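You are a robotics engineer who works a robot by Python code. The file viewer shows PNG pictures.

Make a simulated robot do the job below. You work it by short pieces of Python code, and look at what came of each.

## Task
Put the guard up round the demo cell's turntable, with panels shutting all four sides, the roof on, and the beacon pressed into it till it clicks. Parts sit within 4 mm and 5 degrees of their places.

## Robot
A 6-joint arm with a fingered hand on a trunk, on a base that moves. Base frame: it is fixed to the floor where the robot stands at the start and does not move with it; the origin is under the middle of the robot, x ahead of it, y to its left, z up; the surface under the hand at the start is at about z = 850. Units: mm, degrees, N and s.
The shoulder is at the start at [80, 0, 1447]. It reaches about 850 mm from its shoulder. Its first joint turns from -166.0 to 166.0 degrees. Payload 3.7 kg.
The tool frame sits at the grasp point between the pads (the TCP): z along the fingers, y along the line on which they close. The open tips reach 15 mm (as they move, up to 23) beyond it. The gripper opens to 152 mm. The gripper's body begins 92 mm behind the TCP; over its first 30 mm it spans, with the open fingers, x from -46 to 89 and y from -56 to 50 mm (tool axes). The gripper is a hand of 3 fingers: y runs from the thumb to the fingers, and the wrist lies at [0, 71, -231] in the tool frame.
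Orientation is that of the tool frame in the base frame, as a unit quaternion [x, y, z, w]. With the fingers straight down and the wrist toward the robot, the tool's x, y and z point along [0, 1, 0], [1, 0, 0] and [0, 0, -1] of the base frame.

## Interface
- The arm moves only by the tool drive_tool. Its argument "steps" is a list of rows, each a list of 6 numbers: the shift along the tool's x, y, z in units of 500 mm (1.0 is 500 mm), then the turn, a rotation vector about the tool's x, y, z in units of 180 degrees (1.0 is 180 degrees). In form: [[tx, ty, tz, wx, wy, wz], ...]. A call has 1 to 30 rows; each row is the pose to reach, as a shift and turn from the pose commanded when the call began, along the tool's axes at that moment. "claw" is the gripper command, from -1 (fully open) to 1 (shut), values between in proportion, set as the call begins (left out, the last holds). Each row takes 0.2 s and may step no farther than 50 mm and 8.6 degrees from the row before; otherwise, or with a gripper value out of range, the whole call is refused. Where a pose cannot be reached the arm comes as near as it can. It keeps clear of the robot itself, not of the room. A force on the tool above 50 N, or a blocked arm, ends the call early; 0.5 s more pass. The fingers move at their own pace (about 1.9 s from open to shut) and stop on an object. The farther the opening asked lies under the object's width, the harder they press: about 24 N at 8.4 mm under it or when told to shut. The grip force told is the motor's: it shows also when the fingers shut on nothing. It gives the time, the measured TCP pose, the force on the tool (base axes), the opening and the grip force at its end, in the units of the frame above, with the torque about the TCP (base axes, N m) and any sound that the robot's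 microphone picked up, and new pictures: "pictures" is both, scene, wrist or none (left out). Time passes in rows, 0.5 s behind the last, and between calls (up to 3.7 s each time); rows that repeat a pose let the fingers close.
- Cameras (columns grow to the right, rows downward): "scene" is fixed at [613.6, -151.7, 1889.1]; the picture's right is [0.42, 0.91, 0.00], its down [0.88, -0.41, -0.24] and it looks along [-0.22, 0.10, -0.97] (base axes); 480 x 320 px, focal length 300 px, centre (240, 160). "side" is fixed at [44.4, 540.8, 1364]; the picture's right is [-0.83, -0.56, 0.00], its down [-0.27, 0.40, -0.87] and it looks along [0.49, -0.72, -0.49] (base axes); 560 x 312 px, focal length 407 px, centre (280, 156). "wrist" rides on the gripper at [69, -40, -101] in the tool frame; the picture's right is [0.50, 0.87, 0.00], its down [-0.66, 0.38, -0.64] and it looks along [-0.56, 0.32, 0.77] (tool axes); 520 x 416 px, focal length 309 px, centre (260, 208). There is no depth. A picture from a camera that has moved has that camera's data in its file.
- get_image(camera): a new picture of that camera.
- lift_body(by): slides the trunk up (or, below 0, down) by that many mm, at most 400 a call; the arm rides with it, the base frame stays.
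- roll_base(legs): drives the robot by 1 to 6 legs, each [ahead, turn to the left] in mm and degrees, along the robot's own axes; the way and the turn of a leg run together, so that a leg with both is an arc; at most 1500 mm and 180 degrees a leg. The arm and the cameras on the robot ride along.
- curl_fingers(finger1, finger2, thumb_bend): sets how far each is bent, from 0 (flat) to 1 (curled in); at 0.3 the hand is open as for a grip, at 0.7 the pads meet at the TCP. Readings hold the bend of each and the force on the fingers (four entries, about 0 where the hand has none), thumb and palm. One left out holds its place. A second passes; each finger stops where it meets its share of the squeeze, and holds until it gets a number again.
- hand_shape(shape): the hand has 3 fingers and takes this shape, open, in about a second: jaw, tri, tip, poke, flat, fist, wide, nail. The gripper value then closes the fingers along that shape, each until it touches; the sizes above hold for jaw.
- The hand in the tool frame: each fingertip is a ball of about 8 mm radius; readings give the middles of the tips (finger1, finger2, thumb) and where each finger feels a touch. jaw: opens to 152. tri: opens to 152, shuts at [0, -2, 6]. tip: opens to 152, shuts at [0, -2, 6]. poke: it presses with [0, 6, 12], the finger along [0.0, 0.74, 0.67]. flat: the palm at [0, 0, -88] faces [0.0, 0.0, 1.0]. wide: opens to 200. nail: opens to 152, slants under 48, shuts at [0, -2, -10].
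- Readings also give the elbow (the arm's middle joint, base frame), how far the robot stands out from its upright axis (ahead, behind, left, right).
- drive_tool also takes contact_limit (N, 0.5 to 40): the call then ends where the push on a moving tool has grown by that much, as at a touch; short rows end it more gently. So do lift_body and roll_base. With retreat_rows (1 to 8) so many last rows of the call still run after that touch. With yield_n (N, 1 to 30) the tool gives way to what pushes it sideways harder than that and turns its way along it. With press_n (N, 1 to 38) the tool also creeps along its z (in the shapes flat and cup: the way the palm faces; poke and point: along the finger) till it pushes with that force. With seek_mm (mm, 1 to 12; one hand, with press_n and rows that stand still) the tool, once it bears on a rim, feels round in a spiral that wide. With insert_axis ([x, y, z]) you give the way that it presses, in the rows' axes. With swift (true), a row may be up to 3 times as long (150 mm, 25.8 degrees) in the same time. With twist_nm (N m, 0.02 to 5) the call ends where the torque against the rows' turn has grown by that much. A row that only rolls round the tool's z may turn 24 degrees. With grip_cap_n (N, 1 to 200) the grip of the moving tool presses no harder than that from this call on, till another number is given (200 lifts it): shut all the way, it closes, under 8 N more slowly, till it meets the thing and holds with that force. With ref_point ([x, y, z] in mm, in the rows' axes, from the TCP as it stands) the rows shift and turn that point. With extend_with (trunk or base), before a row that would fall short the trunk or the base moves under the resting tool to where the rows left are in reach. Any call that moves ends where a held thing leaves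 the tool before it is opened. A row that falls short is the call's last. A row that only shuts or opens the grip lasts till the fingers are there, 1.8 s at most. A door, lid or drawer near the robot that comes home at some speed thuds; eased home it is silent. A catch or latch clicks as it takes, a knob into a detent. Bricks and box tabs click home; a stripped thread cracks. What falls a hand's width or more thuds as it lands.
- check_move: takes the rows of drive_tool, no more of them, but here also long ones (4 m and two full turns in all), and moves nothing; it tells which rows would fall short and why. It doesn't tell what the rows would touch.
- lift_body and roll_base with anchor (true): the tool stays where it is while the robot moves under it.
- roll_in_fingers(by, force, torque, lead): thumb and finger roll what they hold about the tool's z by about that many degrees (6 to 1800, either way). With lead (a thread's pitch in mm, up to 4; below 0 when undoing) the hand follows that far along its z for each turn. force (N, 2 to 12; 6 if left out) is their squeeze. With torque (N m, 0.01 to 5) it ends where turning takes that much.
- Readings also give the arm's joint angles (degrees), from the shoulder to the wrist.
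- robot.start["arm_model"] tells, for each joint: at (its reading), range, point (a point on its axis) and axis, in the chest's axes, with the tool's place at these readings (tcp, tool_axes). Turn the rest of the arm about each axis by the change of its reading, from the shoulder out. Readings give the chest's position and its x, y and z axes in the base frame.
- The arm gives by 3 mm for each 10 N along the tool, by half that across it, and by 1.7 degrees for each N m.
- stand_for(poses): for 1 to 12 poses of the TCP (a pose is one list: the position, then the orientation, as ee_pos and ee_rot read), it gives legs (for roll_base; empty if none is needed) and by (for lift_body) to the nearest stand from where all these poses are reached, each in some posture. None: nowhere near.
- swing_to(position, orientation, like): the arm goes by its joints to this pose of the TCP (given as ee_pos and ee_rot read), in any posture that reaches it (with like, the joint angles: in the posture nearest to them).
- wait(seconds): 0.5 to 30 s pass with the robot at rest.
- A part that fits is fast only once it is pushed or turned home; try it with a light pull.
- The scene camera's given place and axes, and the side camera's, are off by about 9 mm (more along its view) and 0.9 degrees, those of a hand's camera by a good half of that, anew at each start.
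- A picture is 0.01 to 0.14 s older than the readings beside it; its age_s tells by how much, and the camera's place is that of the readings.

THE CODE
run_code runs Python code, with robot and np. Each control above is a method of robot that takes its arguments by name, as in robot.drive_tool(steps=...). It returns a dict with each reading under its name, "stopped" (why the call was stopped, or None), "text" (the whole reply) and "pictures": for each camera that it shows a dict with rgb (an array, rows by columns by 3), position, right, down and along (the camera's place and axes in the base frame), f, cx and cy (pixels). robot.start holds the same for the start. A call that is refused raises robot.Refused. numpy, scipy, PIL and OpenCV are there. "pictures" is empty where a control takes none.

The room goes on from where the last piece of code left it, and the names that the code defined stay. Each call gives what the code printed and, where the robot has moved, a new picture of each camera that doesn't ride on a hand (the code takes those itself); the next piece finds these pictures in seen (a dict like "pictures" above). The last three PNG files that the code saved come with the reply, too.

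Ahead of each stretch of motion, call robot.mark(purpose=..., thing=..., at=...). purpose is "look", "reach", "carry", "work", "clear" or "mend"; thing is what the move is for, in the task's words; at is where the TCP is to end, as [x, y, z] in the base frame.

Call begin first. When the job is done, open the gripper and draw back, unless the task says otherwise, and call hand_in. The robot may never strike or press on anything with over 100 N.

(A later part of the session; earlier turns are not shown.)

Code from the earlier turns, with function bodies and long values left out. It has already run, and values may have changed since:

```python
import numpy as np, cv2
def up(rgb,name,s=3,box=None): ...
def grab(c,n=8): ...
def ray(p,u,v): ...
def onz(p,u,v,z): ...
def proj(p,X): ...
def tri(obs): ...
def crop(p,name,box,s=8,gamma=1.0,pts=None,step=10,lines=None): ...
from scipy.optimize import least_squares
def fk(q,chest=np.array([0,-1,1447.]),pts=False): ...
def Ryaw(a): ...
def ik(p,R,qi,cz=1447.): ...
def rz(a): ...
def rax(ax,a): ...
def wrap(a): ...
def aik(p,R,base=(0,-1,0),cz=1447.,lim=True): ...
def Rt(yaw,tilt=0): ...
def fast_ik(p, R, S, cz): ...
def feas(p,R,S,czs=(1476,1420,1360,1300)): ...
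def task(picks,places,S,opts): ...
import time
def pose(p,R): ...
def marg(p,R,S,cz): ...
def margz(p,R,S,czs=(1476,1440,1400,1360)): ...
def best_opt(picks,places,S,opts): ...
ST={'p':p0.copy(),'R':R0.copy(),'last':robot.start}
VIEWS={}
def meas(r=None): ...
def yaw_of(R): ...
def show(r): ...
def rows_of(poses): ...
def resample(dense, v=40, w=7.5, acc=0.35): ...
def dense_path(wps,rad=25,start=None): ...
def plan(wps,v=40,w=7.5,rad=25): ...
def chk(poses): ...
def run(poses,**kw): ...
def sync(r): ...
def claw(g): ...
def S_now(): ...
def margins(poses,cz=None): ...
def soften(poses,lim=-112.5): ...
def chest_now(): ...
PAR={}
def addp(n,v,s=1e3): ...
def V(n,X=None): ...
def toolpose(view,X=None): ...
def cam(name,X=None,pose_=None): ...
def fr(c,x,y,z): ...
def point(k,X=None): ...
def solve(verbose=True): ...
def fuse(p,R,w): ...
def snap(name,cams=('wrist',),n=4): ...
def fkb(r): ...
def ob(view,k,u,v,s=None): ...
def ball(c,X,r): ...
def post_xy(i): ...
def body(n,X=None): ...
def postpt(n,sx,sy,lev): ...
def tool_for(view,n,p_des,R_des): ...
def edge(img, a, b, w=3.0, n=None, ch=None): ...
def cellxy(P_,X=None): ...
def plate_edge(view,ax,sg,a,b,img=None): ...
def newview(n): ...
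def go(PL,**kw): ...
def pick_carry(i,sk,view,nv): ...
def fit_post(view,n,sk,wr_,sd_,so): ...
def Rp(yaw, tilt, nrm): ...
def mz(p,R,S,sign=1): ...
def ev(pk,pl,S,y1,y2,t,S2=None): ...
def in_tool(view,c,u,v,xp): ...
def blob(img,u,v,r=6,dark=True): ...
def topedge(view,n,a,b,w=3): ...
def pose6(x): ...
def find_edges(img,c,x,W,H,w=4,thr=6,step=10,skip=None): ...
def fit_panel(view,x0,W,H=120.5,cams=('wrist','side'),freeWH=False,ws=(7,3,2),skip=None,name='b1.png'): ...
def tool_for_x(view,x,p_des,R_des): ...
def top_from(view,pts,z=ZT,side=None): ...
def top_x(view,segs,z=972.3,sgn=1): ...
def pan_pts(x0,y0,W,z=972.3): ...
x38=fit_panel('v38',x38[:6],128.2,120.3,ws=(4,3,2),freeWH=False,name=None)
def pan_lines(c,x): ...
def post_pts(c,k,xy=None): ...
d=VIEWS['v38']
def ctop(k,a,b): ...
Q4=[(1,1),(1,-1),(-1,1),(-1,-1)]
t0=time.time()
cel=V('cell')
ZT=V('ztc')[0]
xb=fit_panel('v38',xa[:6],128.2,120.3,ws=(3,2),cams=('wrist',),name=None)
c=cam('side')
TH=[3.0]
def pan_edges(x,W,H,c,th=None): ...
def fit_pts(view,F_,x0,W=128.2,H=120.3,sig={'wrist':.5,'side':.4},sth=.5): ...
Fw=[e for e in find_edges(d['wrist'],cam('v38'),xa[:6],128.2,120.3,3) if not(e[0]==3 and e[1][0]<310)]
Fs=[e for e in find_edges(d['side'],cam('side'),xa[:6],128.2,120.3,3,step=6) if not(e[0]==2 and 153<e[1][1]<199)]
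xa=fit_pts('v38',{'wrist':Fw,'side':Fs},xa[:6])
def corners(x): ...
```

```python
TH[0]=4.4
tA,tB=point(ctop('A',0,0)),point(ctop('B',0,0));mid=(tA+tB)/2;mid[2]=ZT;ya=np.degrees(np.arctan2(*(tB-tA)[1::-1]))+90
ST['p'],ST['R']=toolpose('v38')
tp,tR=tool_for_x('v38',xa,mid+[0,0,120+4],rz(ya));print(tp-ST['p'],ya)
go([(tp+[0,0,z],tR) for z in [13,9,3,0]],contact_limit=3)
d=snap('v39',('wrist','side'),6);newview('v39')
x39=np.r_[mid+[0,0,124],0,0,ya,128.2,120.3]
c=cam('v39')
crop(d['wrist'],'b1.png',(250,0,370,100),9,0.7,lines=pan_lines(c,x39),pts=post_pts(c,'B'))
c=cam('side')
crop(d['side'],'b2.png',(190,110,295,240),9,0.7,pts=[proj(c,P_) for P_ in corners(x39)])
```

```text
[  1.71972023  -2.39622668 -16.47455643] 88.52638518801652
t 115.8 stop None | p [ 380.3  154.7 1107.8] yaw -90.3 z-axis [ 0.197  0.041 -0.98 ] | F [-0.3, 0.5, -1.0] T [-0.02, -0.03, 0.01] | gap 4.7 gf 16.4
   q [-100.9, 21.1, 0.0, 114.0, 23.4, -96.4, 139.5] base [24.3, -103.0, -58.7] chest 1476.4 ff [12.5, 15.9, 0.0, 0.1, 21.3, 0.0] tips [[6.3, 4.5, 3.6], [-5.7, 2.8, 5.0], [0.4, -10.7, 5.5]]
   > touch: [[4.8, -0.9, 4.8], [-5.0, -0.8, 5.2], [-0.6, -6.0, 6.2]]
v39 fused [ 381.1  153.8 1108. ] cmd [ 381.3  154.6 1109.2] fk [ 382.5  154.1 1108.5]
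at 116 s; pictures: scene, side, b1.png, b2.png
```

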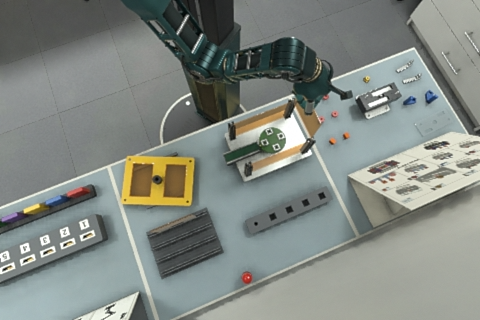

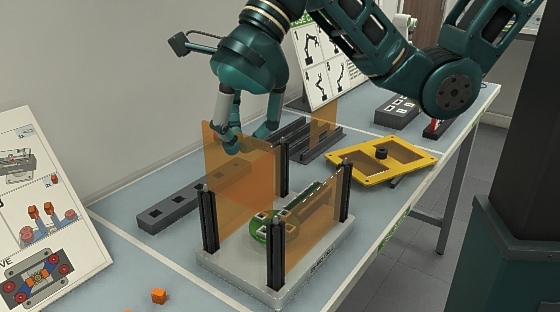

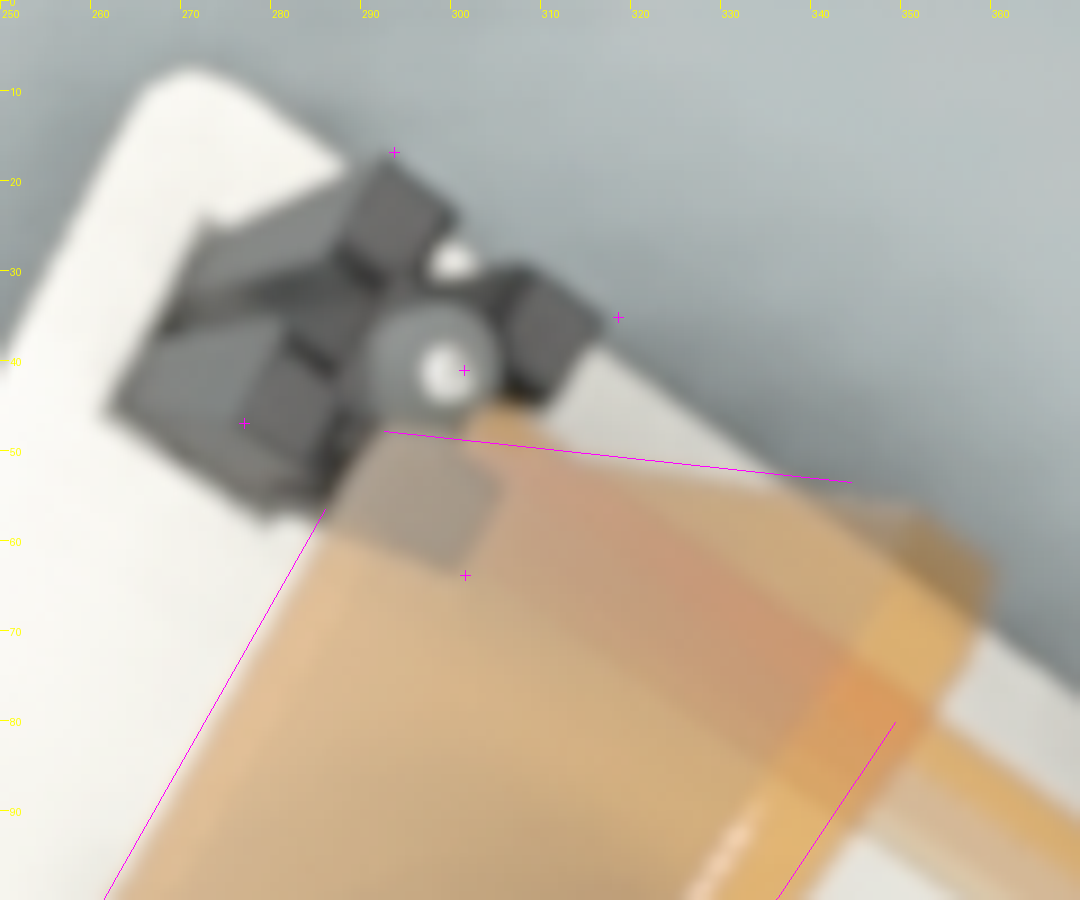

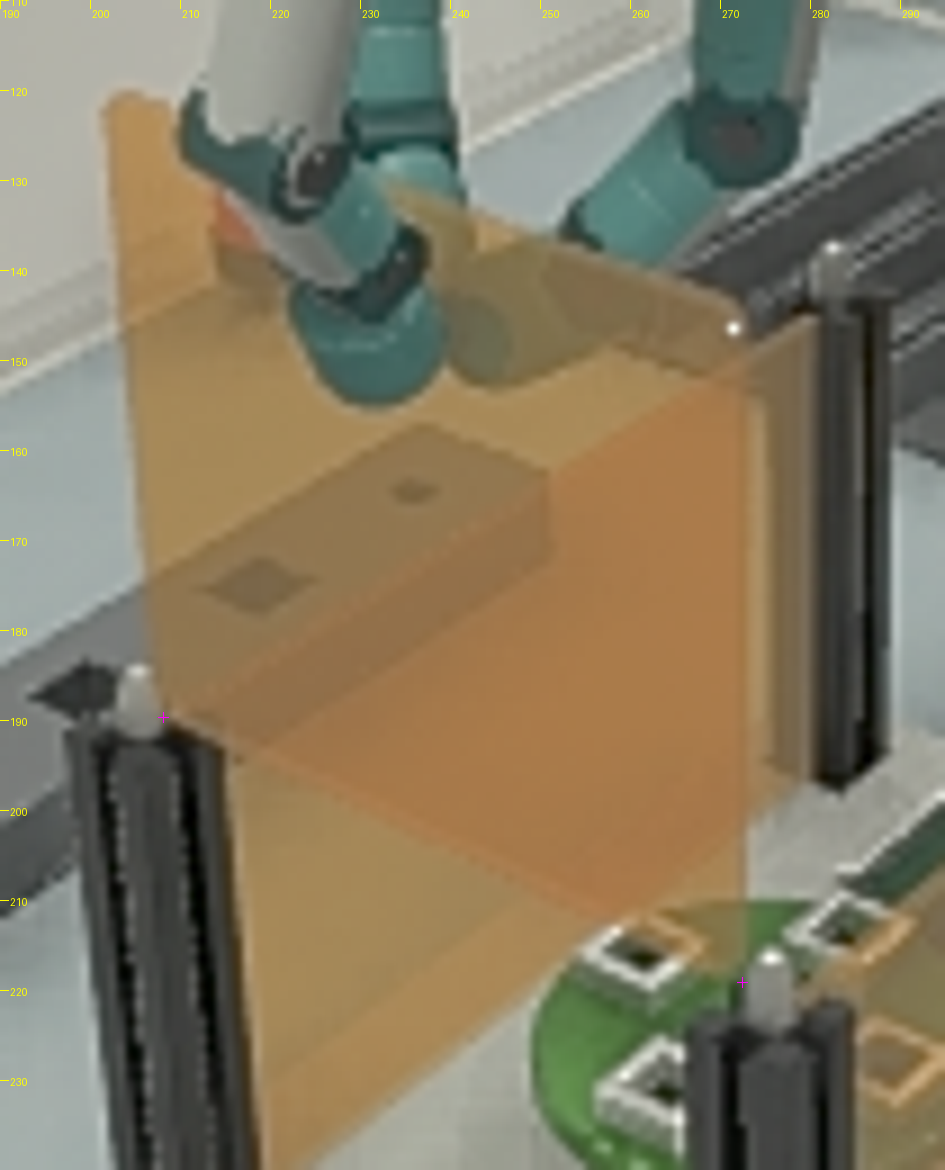

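```python
go([(tp+[0.3,0.9,-z],tR) for z in [1,5,11,18]],contact_limit=3.5)
d=snap('v40',('wrist','side'),6);newview('v40')
crop(d['wrist'],'b1.png',(250,0,370,100),7,0.7)
crop(d['side'],'b2.png',(190,120,295,250),8,0.6)
```

```text
t 117.2 stop None | p [ 383.   154.5 1090. ] yaw -90.3 z-axis [ 0.197  0.041 -0.98 ] | F [0.4, -0.6, -0.6] T [0.02, 0.08, -0.02] | gap 4.7 gf 15.9
   q [-100.8, 19.5, 0.0, 111.9, 23.3, -93.1, 138.0] base [24.3, -103.0, -58.7] chest 1476.4 ff [12.4, 16.0, 0.0, 0.0, 21.2, 0.0] tips [[6.3, 4.5, 3.6], [-5.7, 2.8, 5.0], [0.4, -10.7, 5.5]]
   > touch: [[5.2, 0.3, 5.1], [-5.8, -1.0, 5.6], [0.3, -6.1, 5.9]]
v40 fused [ 383.7  154.6 1090.1] cmd [ 381.6  155.5 1091.2] fk [ 383.8  154.2 1090.2]
at 117 s; pictures: scene, side, b1.png, b2.png
```

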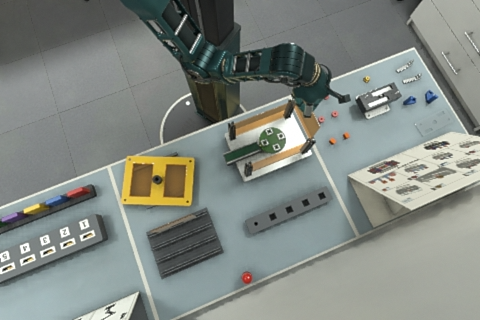

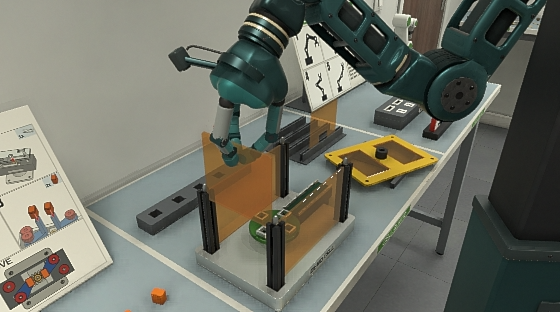

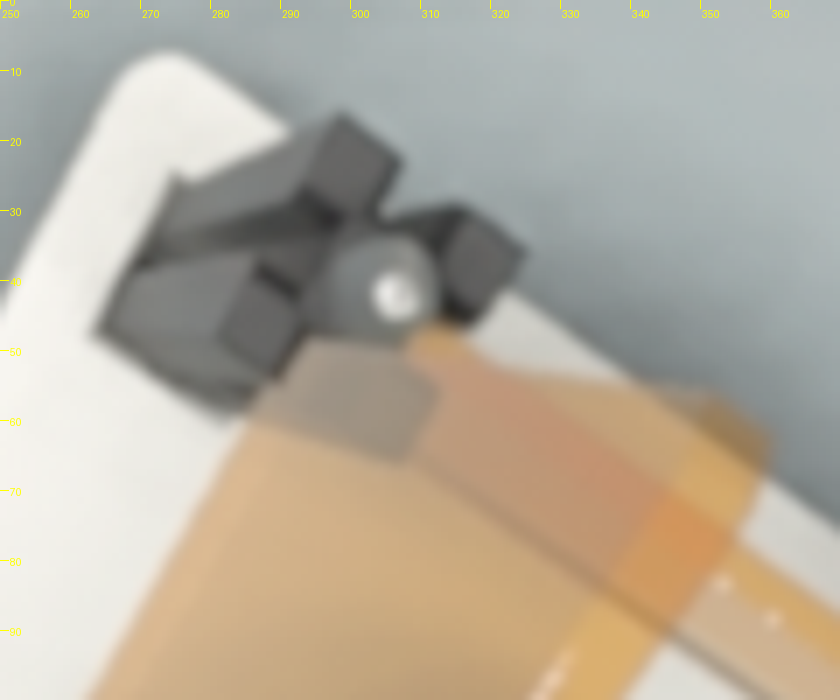

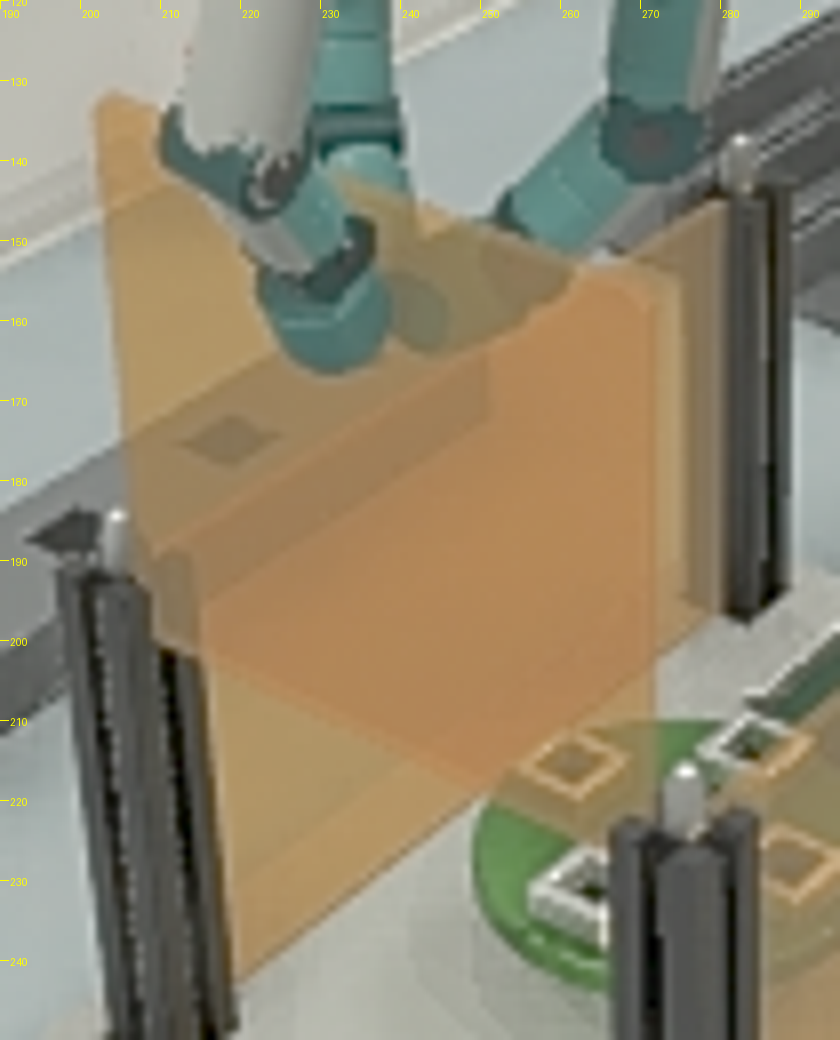

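```python
p_=ST['p'].copy();R_=ST['R'].copy()
go([(p_+[-1.2,0,-z],R_) for z in [10,25,40,55,70,85,98,104,108,112]],contact_limit=6)
d=snap('v41',('wrist','side'),4);newview('v41')
crop(d['wrist'],'b1.png',(130,0,420,330),3,0.7,step=20)
crop(d['side'],'b2.png',(180,130,380,312),5,0.7)
```

```text
t 122.6 stop stopped in row 10: the force on the tool changed by as much as was asked; the commanded pose now lies on the row's line, as far along as the tool got | p [382.2 155.5 982.2] yaw -90.4 z-axis [ 0.199  0.047 -0.979] | F [0.6, 0.0, 1.7] T [-0.03, 0.0, 0.0] | gap 4.7 gf 16.7
   q [-101.0, 12.3, 0.0, 97.1, 24.5, -72.6, 129.1] base [24.3, -103.0, -58.7] chest 1476.4 ff [12.0, 17.8, 0.0, 0.0, 22.1, 0.0] tips [[6.3, 4.5, 3.6], [-5.7, 2.8, 5.0], [0.4, -10.7, 5.5]]
   > touch: [[5.5, 0.1, 5.9], [-4.4, -1.0, 7.2], [0.1, -6.2, 6.4]]
   > stopped in row 10: the force on the tool changed by as much as was asked; the commanded pose now lies on the row's line, as far along as the tool got
v41 fused [382.1 155.2 981.6] cmd [382.2 155.5 982.2] fk [382.5 155.8 981.9]
at 123 s; pictures: scene, side, b1.png, b2.png
```

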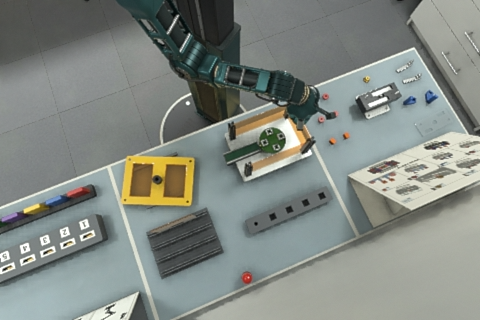

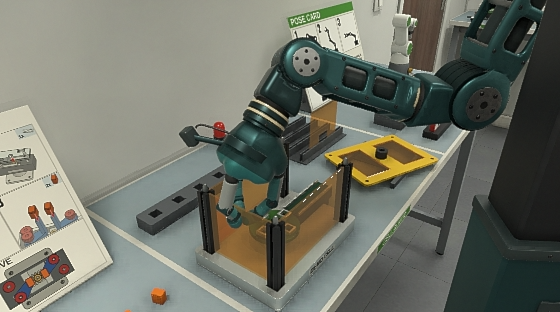

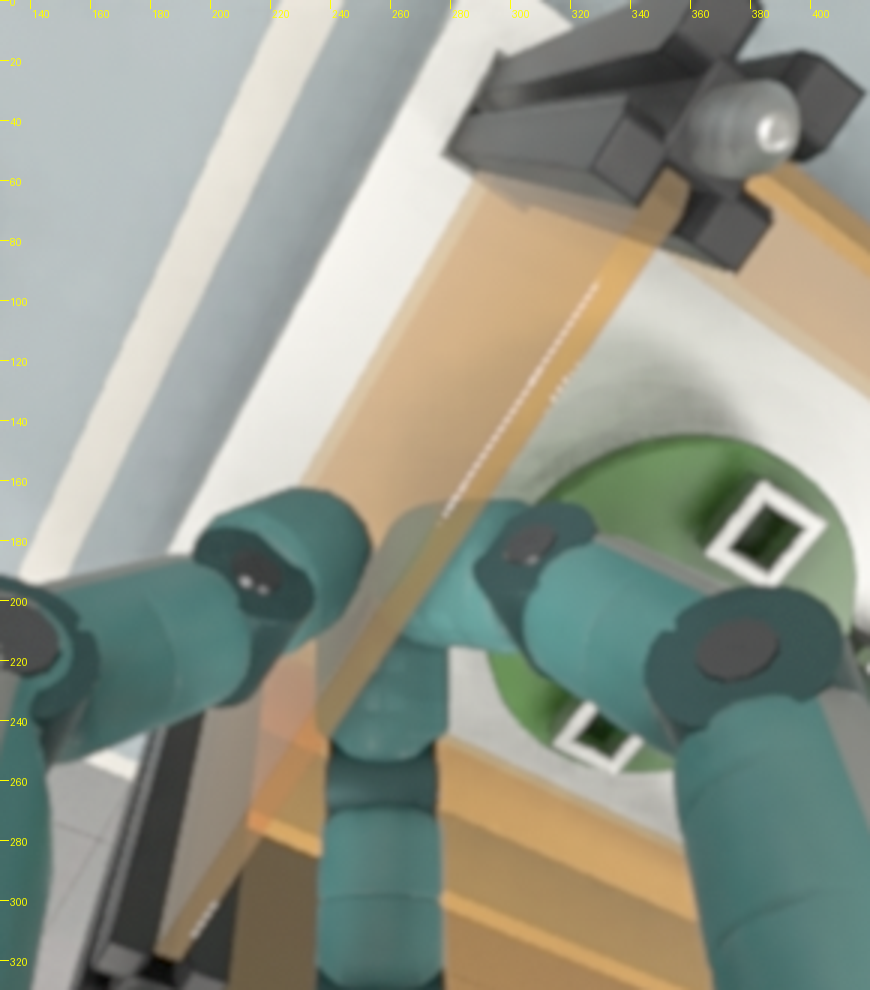

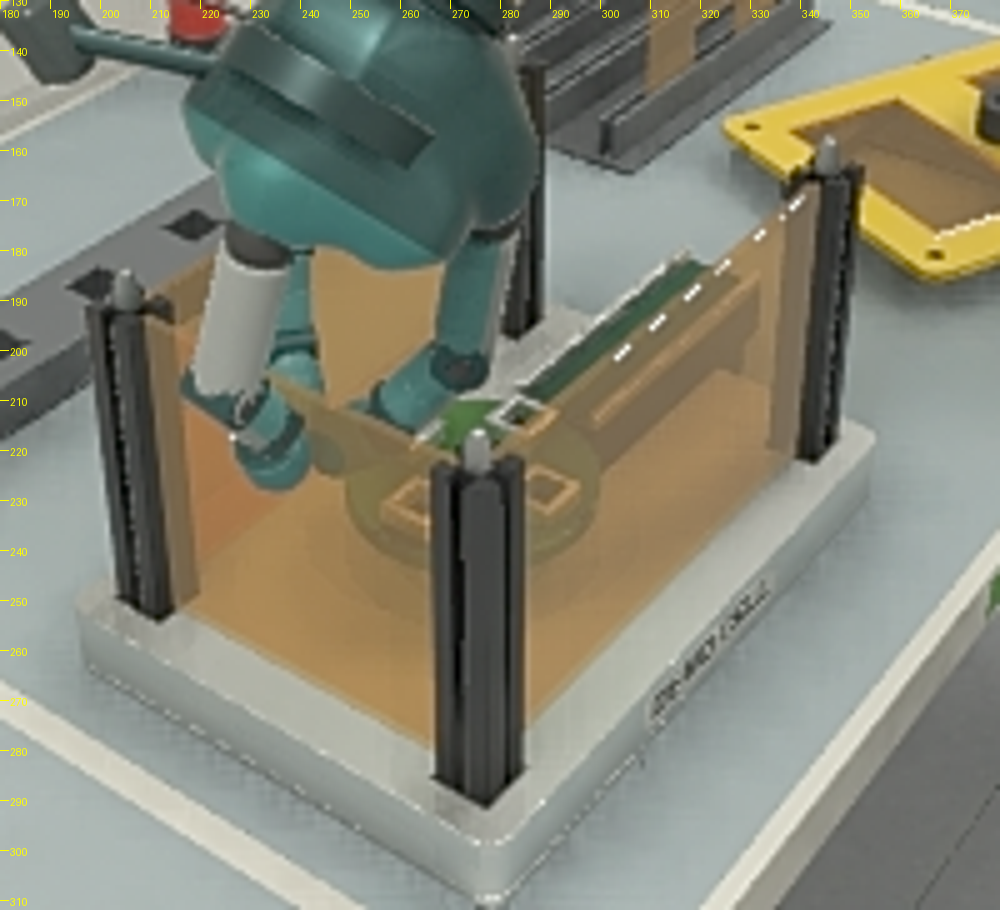

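```python
S=S_now();right=fr(cel,0,-105,0)
for t in (-20,-22,-24):
    Rb_=rax([1,0,0],2.5)@Rp(-90.5,t,89.5);print(t,Rb_[:,2].round(2),[fast_ik(np.r_[right[:2]+[-2,-3.5],z],Rb_,S,1476)[0][3:].round(1).tolist() for z in (1120,1112,975)])
ST['p'],ST['R']=VIEWS['v41']['pose'];p_=ST['p'].copy();R_=ST['R'].copy()
Rg=Rp(-181.6,-21,-1.6);g=np.array([507.5-3.6,-334.2,951]);g[1]-=5*Rg[1,2]
robot.mark(purpose='clear',thing='short panel',at=(p_+[0,0,60]).tolist())
PL=[(p_,R_)]+plan([(p_+[0,0,72],R_),(np.array([470,-90,1062]),Rp(-137,-15,43)),(g+[0,0,54],Rg)],v=42,rad=28)
print(margins(PL))
robot.mark(purpose='reach',thing='notched panel',at=g.tolist())
go(PL,claw=claw(22))
d=snap('v42',('wrist','side'));newview('v42');c=cam('v42')
crop(d['wrist'],'b2.png',(0,0,520,416),2,0.8,step=20,pts=[proj(c,P_) for P_ in pan_pts(507.5,-334.2,128)]+[proj(c,point(k)) for k in('r2','r3','r4','col')])
```

```text
-20 [ 0.34  0.04 -0.94] [[142.0, 41.6, -111.1, 120.5], [141.0, 41.1, -109.4, 118.9], [119.6, 38.6, -83.2, 97.3]]
-22 [ 0.37  0.04 -0.93] [[143.0, 40.5, -109.2, 118.7], [142.0, 40.0, -107.5, 117.2], [120.2, 38.4, -80.8, 95.8]]
-24 [ 0.41  0.04 -0.91] [[143.9, 39.3, -107.3, 117.0], [142.9, 38.9, -105.5, 115.5], [120.6, 38.2, -78.4, 94.3]]
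[(43, 97, 129), (40, 100, 130), (34, 104, 133), (29, 110, 137), (28, 114, 139), (27, 117, 142), (27, 118, 144), (27, 119, 145), (25, 119, 147), (24, 119, 148), (22, 117, 150), (21, 115, 151), (19, 112, 153), (17, 108, 155), (14, 103, 158), (11, 99, 161), (10, 97, 162)]
t 127.3 stop None | p [ 504.  -334.1 1008.9] yaw 178.5 z-axis [-0.012 -0.36  -0.933] | F [0.6, -0.2, -1.0] T [0.0, 0.0, -0.01] | gap 22.7 gf 0.1
   q [-47.0, 15.3, 0.0, 97.1, -9.7, -69.1, 161.8] base [24.3, -103.0, -58.7] chest 1476.4 ff [0.0, 0.0, 0.0, 0.0, 0.0, 0.0] tips [[16.2, 8.6, 6.4], [-17.3, 10.6, 6.0], [-0.1, -19.1, 6.5]]
v42 fused [ 504.2 -333.8 1008.2] cmd [ 503.9 -332.4 1005. ] fk [ 505.6 -333.1 1008.7]
at 127 s; pictures: scene, side, b2.png
```

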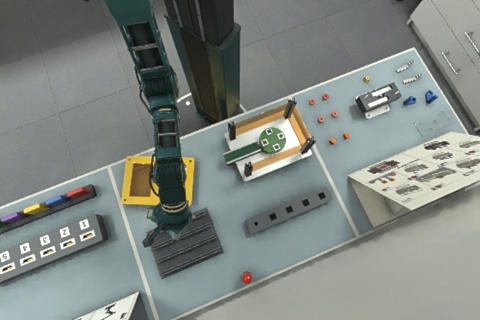

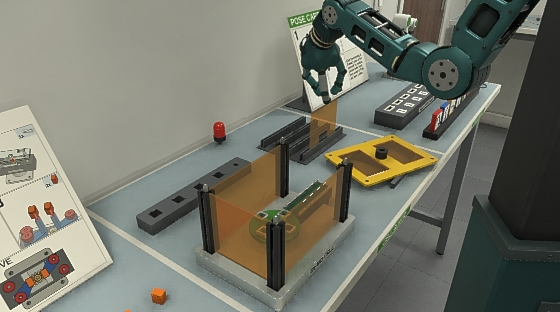

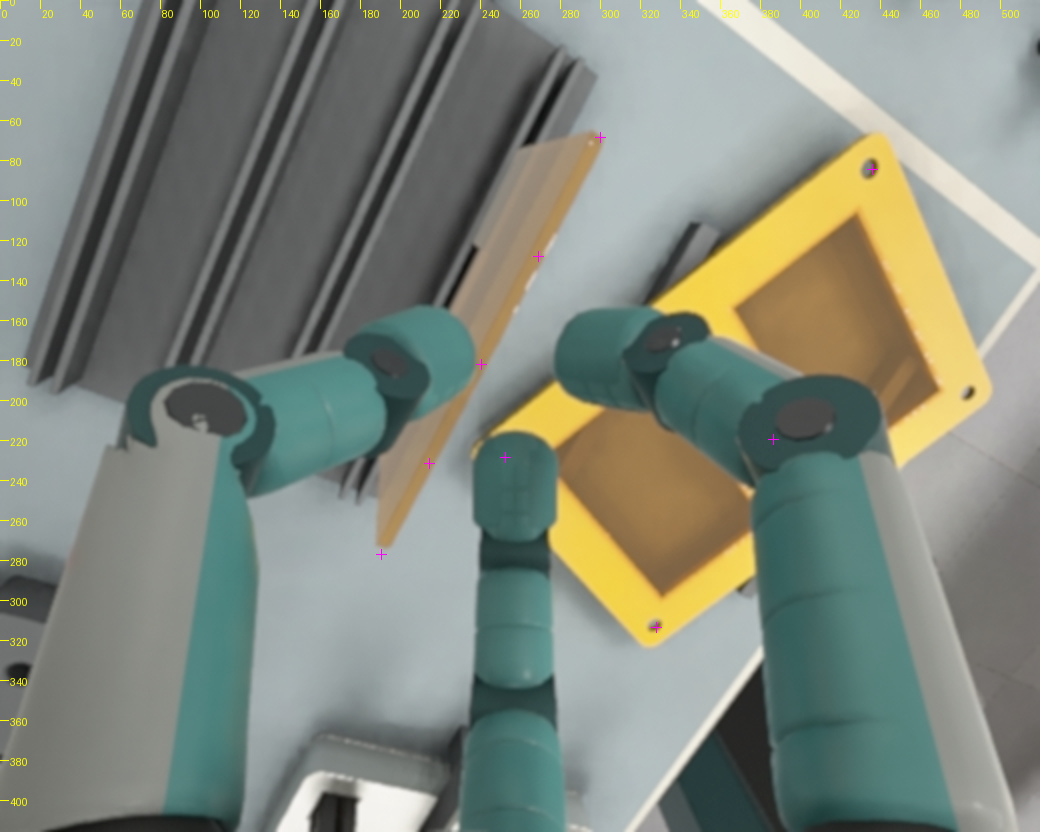

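```python
ST['p'],ST['R']=toolpose('v42');g=g+[0.6,-0.5,0]
Rb_=rax([1,0,0],2.0)@Rp(-91.0,-22,89.0)
tp=right+[0,0,1017.5+120-(972.3-951)]+np.array([-2.0,-4.3,0])
PL=plan([(g+[0,0,32],Rg)],v=18,)[:0]+[(g+[0,0,z],Rg) for z in (5,14,26)]
PL+=resample(dense_path([(g+[0,0,120],Rp(-175,-21,5)),(np.array([480,-170,tp[2]+5]),Rp(-131.6,-22,48.4)),(tp,Rb_)],rad=35,start=PL[-1]),38,7.5)
print(margins(PL),[p.round().tolist() for p,R in PL]);assert 'short' not in chk(PL)['text']
go(plan([(g+[0,0,35],Rg),(g,Rg)],v=18,rad=5))
assert np.linalg.norm(ST['last']['ft_force'])<3
run([(g,Rg)]*2,claw=1,grip_cap_n=16)
robot.mark(purpose='carry',thing='notched panel',at=[375,-55,976])
go(PL)
d=snap('v43',('wrist','side'),6);newview('v43')
x43=fit_panel('v43',np.r_[right[:2],1137.5,0,0,cel[2]+90],128.2,120,skip=lambda n,s:n=='b' and .3<s<.7)
crop(d['side'],'b2.png',(260,50,370,230),6,0.8,lines=pan_lines(cam('side'),x43))
```

```text
[(8, 88, 164), (8, 90, 164), (9, 92, 163), (10, 94, 162), (13, 99, 159), (17, 105, 155), (22, 111, 150), (26, 116, 146), (26, 120, 143), (23, 123, 139), (20, 125, 137), (17, 128, 134), (15, 131, 131), (13, 134, 129), (10, 137, 126), (8, 139, 123), (6, 141, 121), (5, 142, 119), (4, 143, 118)] [[504.0, -333.0, 956.0], [504.0, -333.0, 965.0], [504.0, -333.0, 977.0], [504.0, -333.0, 990.0], [504.0, -333.0, 1015.0], [504.0, -331.0, 1051.0], [501.0, -312.0, 1076.0], [497.0, -285.0, 1086.0], [493.0, -259.0, 1094.0], [489.0, -232.0, 1102.0], [485.0, -205.0, 1110.0], [479.0, -180.0, 1117.0], [467.0, -157.0, 1120.0], [449.0, -136.0, 1120.0], [431.0, -116.0, 1119.0], [413.0, -96.0, 1118.0], [395.0, -76.0, 1117.0], [382.0, -62.0, 1117.0], [376.0, -55.0, 1116.0]]
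19 rows: every row is in reach
fingertips at the last pose, as now bent (base frame): [[392.0, -63.0, 1115.0], [361.0, -63.0, 1102.0], [377.0, -35.0, 1110.0]]
t 128.8 stop None | p [ 502.9 -333.3  950.7] yaw 178.5 z-axis [-0.012 -0.36  -0.933] | F [0.4, 0.3, 0.4] T [0.02, -0.03, -0.03] | gap 22.7 gf 0.1
   q [-47.1, 13.7, 0.0, 86.5, -10.9, -57.0, 164.3] base [24.3, -103.0, -58.7] chest 1476.4 ff [0.0, 0.1, 0.1, 0.0, 0.1, 0.0] tips [[16.2, 8.6, 6.4], [-17.3, 10.6, 6.0], [-0.1, -19.1, 6.5]]
t 130.3 stop None | p [ 503.3 -333.3  950.9] yaw 178.5 z-axis [-0.01  -0.361 -0.932] | F [-0.1, 0.3, 0.0] T [0.04, -0.05, 0.0] | gap 3.6 gf 16.7
   q [-47.1, 13.7, 0.0, 86.6, -10.8, -57.0, 164.2] base [24.3, -103.0, -58.7] chest 1476.4 ff [14.7, 12.8, 0.1, 0.0, 17.4, 0.0] tips [[6.4, 2.8, 5.9], [-6.1, 4.3, 4.0], [-0.2, -10.8, 6.6]]
   > mean force: [0.01, 0.19, 0.2]
   > touch: [[3.9, 0.4, 5.0], [-4.6, -0.1, 5.1], [-0.1, -5.9, 6.0]]
t 134.6 stop None | p [ 373.5  -54.7 1113.5] yaw -91.0 z-axis [ 0.375  0.023 -0.927] | F [0.3, -0.3, -0.1] T [-0.02, 0.0, 0.01] | gap 4.4 gf 16.4
   q [-69.1, 1.1, 0.0, 142.3, 38.8, -108.0, 117.9] base [24.3, -103.0, -58.7] chest 1476.4 ff [16.4, 14.9, 0.0, 0.1, 19.1, 0.0] tips [[5.9, 3.0, 4.6], [-6.1, 4.3, 4.0], [-0.2, -10.8, 6.6]]
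   > touch: [[3.3, -0.2, 6.1], [-4.6, 0.1, 5.1], [-0.6, -5.3, 5.7]]
v43 fused [ 373.7  -54.2 1113.6] cmd [ 375.5  -55.4 1116.2] fk [ 375.4  -54.4 1113.5]
panel [ 3.7352e+02 -4.9740e+01  1.1349e+03 -1.5000e+00  9.0000e-01  8.8560e+01
  1.2819e+02  1.2000e+02] {'wrist': [5, 31, 10, 6], 'side': [4, 8, 9, 9]} rms 0.62
at 135 s; pictures: scene, side, b1.png, b2.png
```

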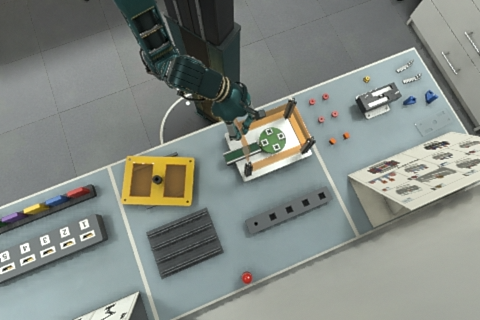

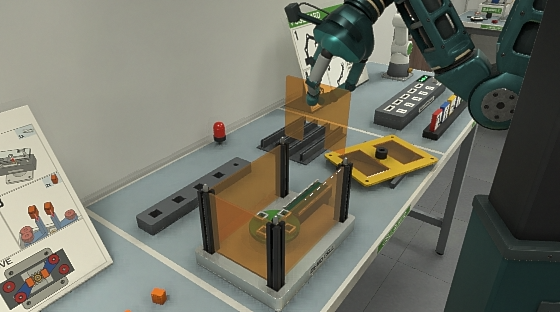

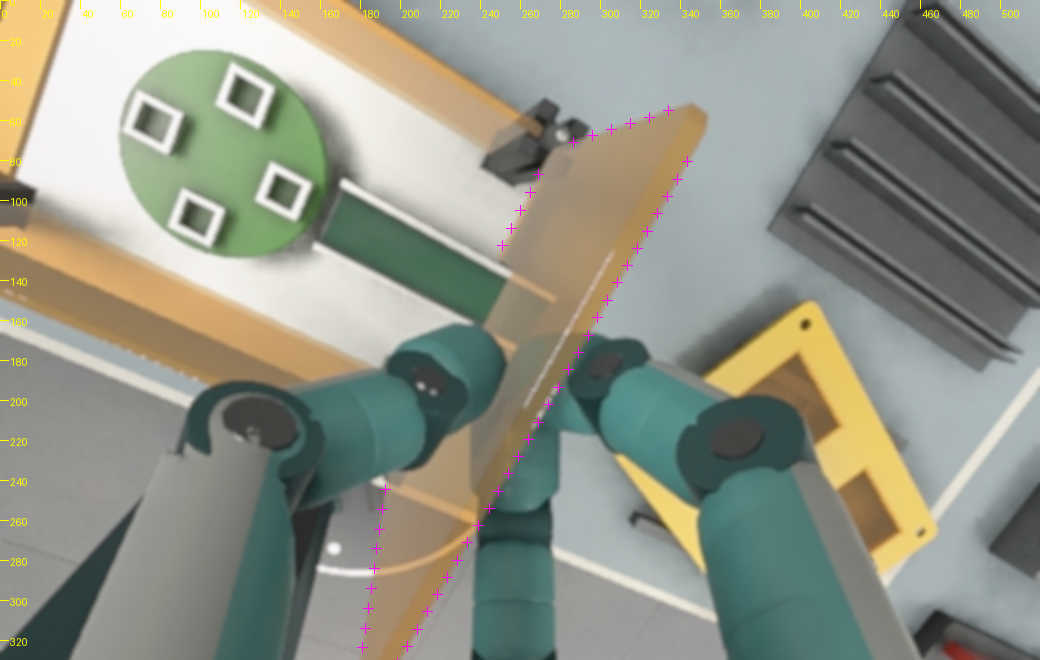

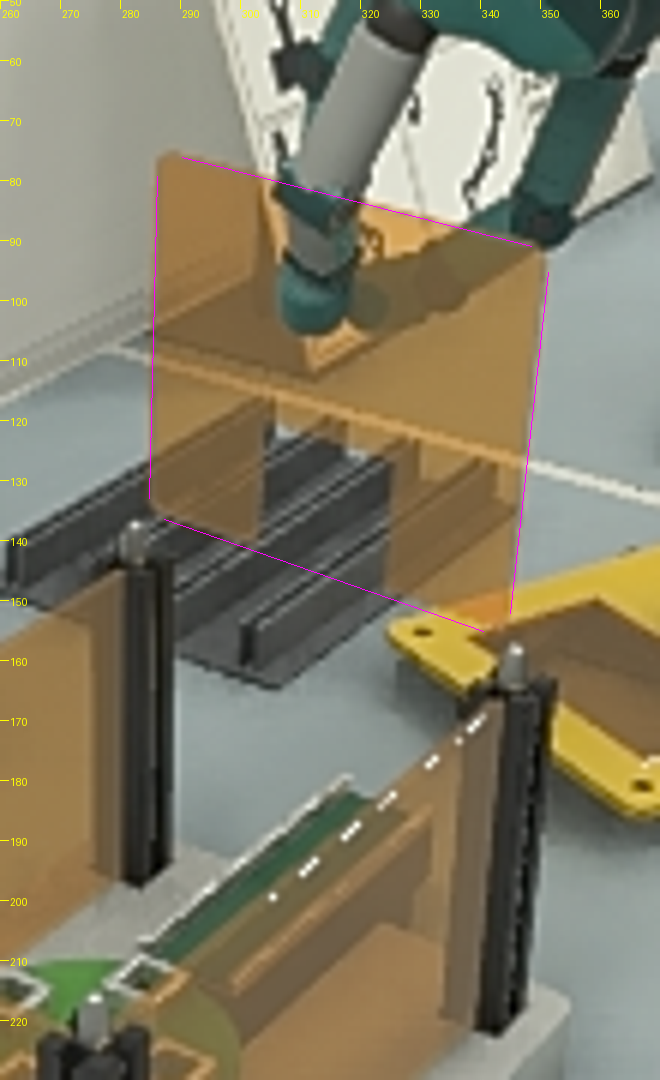

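```python
def refine_view(view,obs):
    n='d_'+view;P_=[point(k) if not isinstance(k,np.ndarray) else k for k,_,_ in obs]
    def f(x):
        c=cam(view,{n:x});return np.r_[np.concatenate([(proj(c,p)-[u,v])/.6 for p,(k,u,v) in zip(P_,obs)]),x/PAR[n][2]]
    s=least_squares(f,PAR[n][0],loss='soft_l1');PAR[n][0]=s.x;print(view,s.x.round(2),(s.fun[:-6]*.6).round(1))
w=VIEWS['v43']['wrist'];c=cam('v43')
O=[(k,)+blob(w,*proj(c,point(k)),r) for k,r in [('r3',6)]]
print(O,[proj(c,point('n%d'%i)).round(1) for i in(1,2,3,4)])
crop(w,'b1.png',(230,35,310,115),12,0.7,pts=post_pts(c,'C')+[proj(c,point(('sock','C',a,b))) for a,b in Q4],lines=pan_lines(c,x43))
crop(w,'b2.png',(50,20,170,135),8,1,pts=[proj(c,point('n%d'%i)) for i in(1,2,3,4)])
```

```text
[('r3', np.float64(402.8), np.float64(162.2))] [array([ 98.8, 108.9]), array([77.2, 61.2]), array([123.1,  48.5]), array([142.3,  95.9])]
at 135 s; pictures: b1.png, b2.png
```

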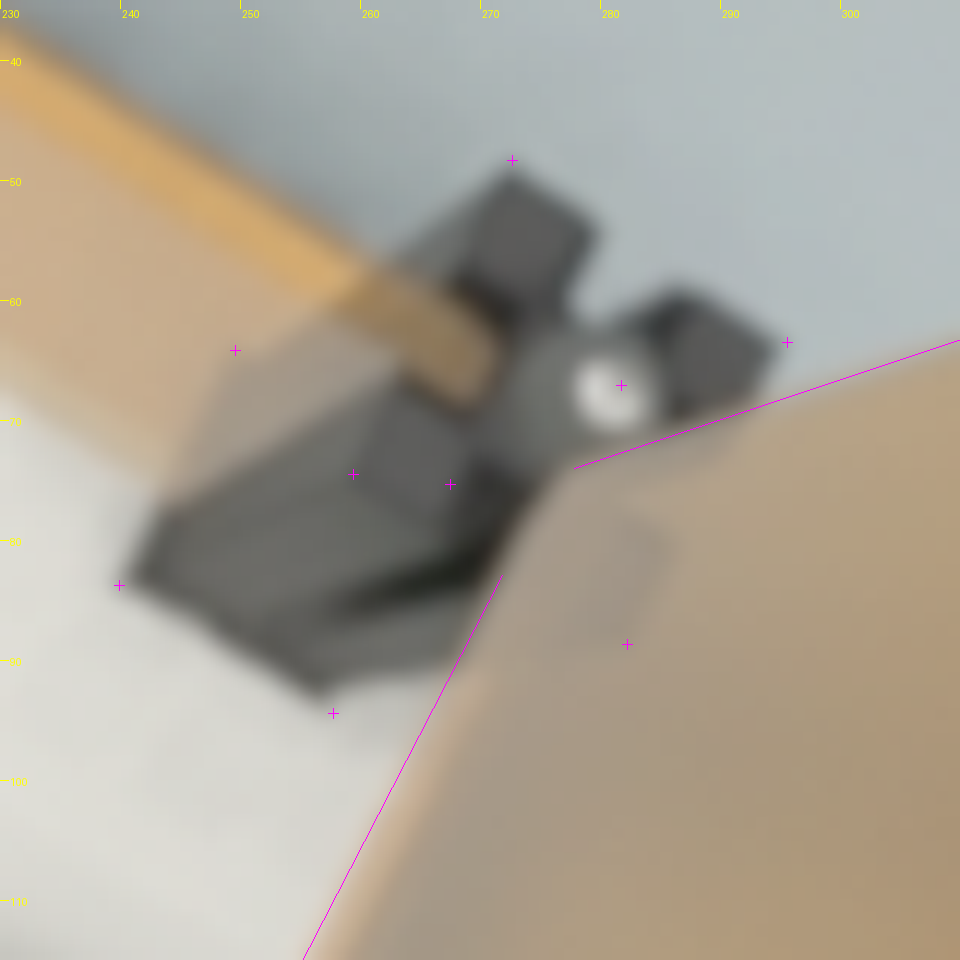

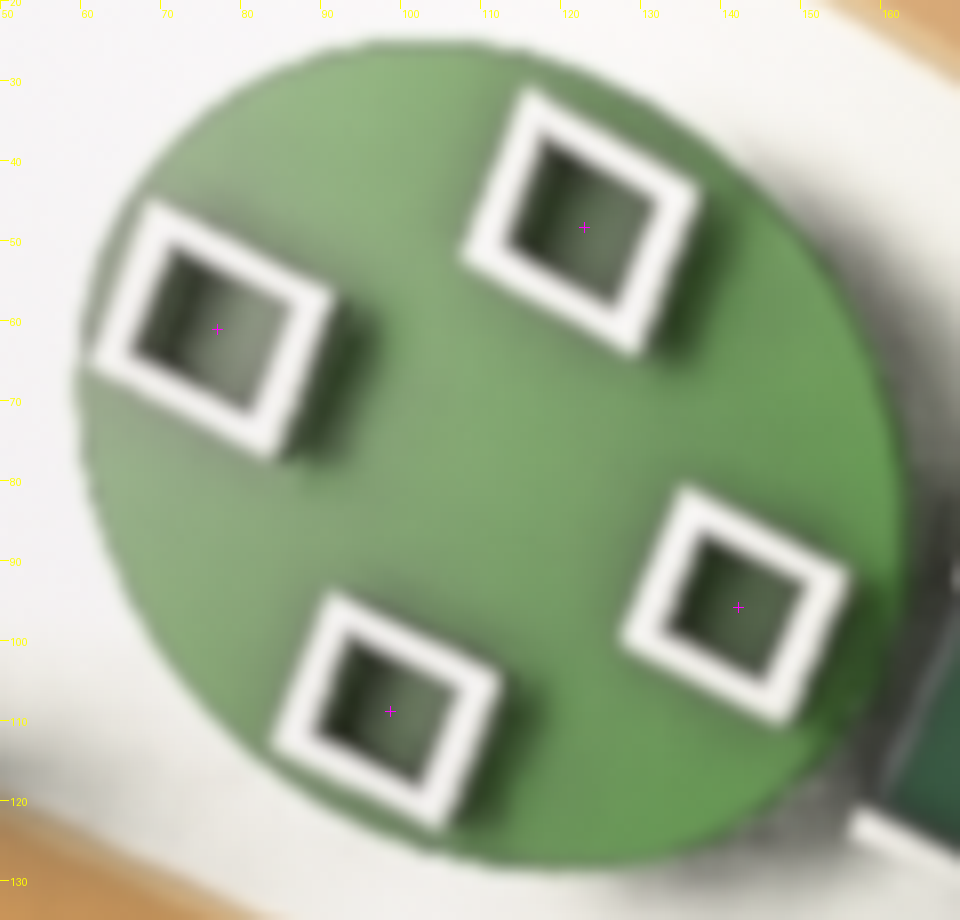

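```python
refine_view('v43',[('r3',402.8,162.2),('n1',98.4,108.8),('n2',76.6,61.1),('n3',122.6,47.8),('n4',141.9,95.6),(ctop('C',1,1),272.5,48.6),(ctop('C',1,-1),295.3,63.7),(('sock','C',-1,1),239.8,83.5),(('sock','C',-1,-1),256.8,94)])
x43=fit_panel('v43',x43[:6],128.2,120,ws=(3,2),skip=lambda n,s:n=='b' and .3<s<.7,name=None)
tD,tC=point(ctop('D',0,0)),point(ctop('C',0,0));mid=(tD+tC)/2;mid[2]=ZT;ya=np.degrees(np.arctan2(*(tC-tD)[1::-1]))+90
ST['p'],ST['R']=toolpose('v43')
tp,tR=tool_for_x('v43',x43,mid+[0,0,120+4],rz(ya));print(tp-ST['p'],ya,corners(x43),tD,tC)
go([(tp+[0,0,z],tR) for z in [10,6,1,-5,-11,-18]],contact_limit=3.5)
d=snap('v44',('wrist','side'),6);newview('v44')
crop(d['wrist'],'b1.png',(230,35,330,135),8,0.7)
crop(d['side'],'b2.png',(270,80,360,200),9,0.6)
```

```text
v43 [ 0.17 -0.21  0.24 -0.07  0.    0.06] [ 0.5 -0.3 -0.1 -0.1  0.1 -0.1  0.   0.5 -0.   0.2 -0.1 -0.2 -0.1 -0.2
 -0.3  0.2  0.5  0.4]
panel [ 3.73750e+02 -4.99600e+01  1.13501e+03 -1.46000e+00  9.50000e-01
  8.86000e+01  1.28190e+02  1.20000e+02] {'wrist': [5, 31, 10, 6], 'side': [4, 8, 9, 9]} rms 0.57
[  3.43424698  -0.70148759 -12.36033072] 88.37073202757628 [[ 312.7  -50.5 1013.4]
 [ 440.8  -53.6 1016.7]] [ 307.89764404  -49.04500912 1011.61447946] [ 447.57140807  -53.0178558  1011.61447946]
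t 136.5 stop None | p [ 377.9  -55.2 1083.6] yaw -91.7 z-axis [ 0.353  0.038 -0.935] | F [-0.1, 0.0, -1.0] T [-0.04, 0.05, -0.02] | gap 3.8 gf 15.8
   q [-67.9, -1.8, 0.0, 137.1, 39.0, -102.1, 113.8] base [24.3, -103.0, -58.7] chest 1476.4 ff [16.3, 15.4, 0.0, 0.1, 20.3, 0.0] tips [[5.9, 3.0, 4.6], [-6.1, 4.3, 4.0], [-0.2, -10.8, 6.6]]
   > touch: [[3.8, 0.8, 5.9], [-4.1, 0.0, 6.2], [-0.5, -6.6, 6.2]]
v44 fused [ 378.2  -54.8 1082.8] cmd [ 377.3  -55.2 1083.5] fk [ 379.9  -54.8 1083.6]
at 136 s; pictures: scene, side, b1.png, b2.png
```

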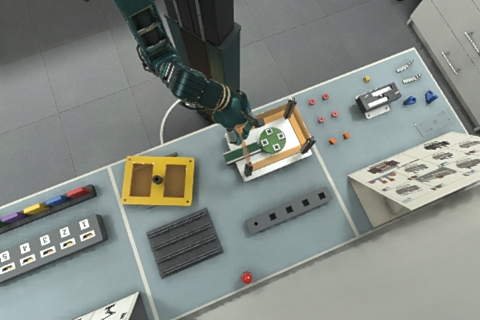

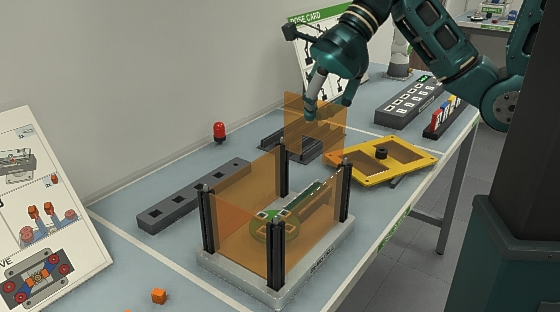

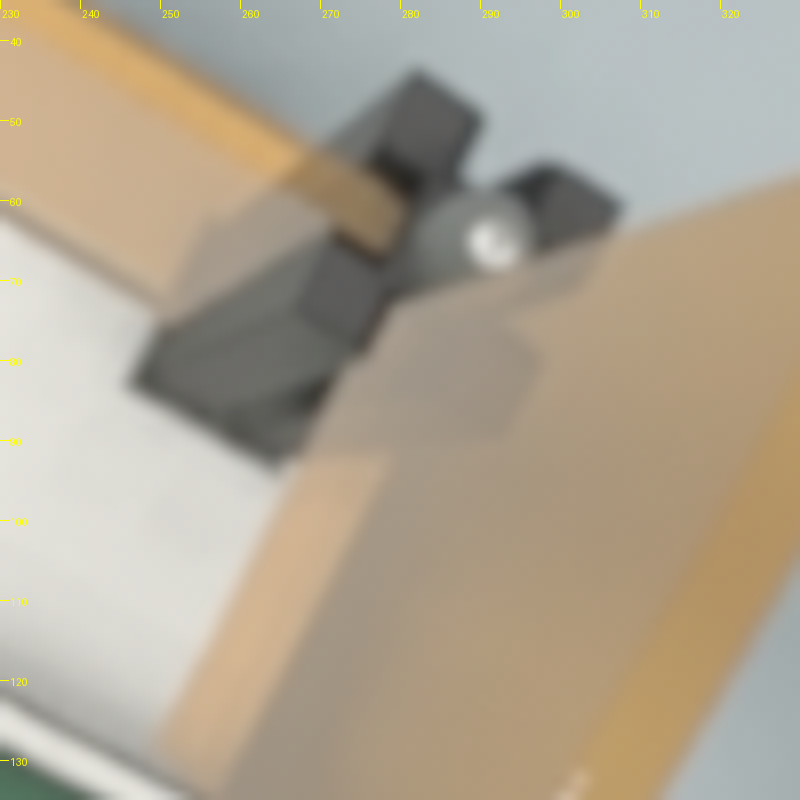

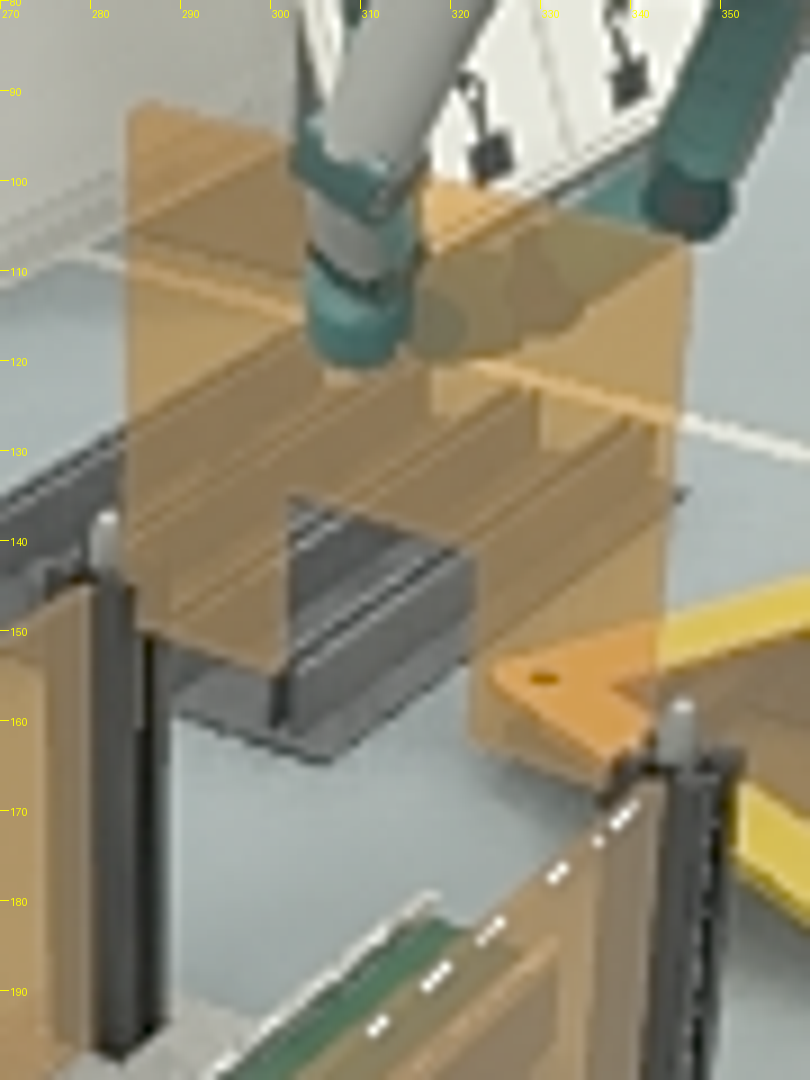

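```python
p_=ST['p'].copy();R_=ST['R'].copy()
go([(p_+[-0.4,0,-z],R_) for z in [10,25,40,55,70,85,98,104,108,112]],contact_limit=6)
d=snap('v45',('wrist','side'),4);newview('v45')
crop(d['wrist'],'b1.png',(130,0,420,380),3,0.7,step=20)
crop(d['side'],'b2.png',(250,100,380,240),7,0.7)
```

```text
t 141.5 stop None | p [377.1 -55.  973.4] yaw -91.7 z-axis [ 0.359  0.036 -0.933] | F [-0.1, -0.1, 2.8] T [-0.07, -0.03, -0.01] | gap 4.5 gf 16.0
   q [-68.0, -10.2, 0.0, 118.9, 38.5, -81.1, 97.0] base [24.3, -103.0, -58.7] chest 1477.3 ff [16.1, 16.9, 0.0, 0.0, 21.3, 0.1] tips [[5.9, 3.0, 4.6], [-6.1, 4.3, 4.0], [-0.2, -10.8, 6.6]]
   > touch: [[4.3, 0.2, 5.4], [-3.9, 0.3, 6.2], [-0.5, -6.0, 6.0]]
v45 fused [378.4 -54.9 973.4] cmd [376.9 -55.2 971.5] fk [380.3 -54.3 974.3]
at 142 s; pictures: scene, side, b1.png, b2.png
```

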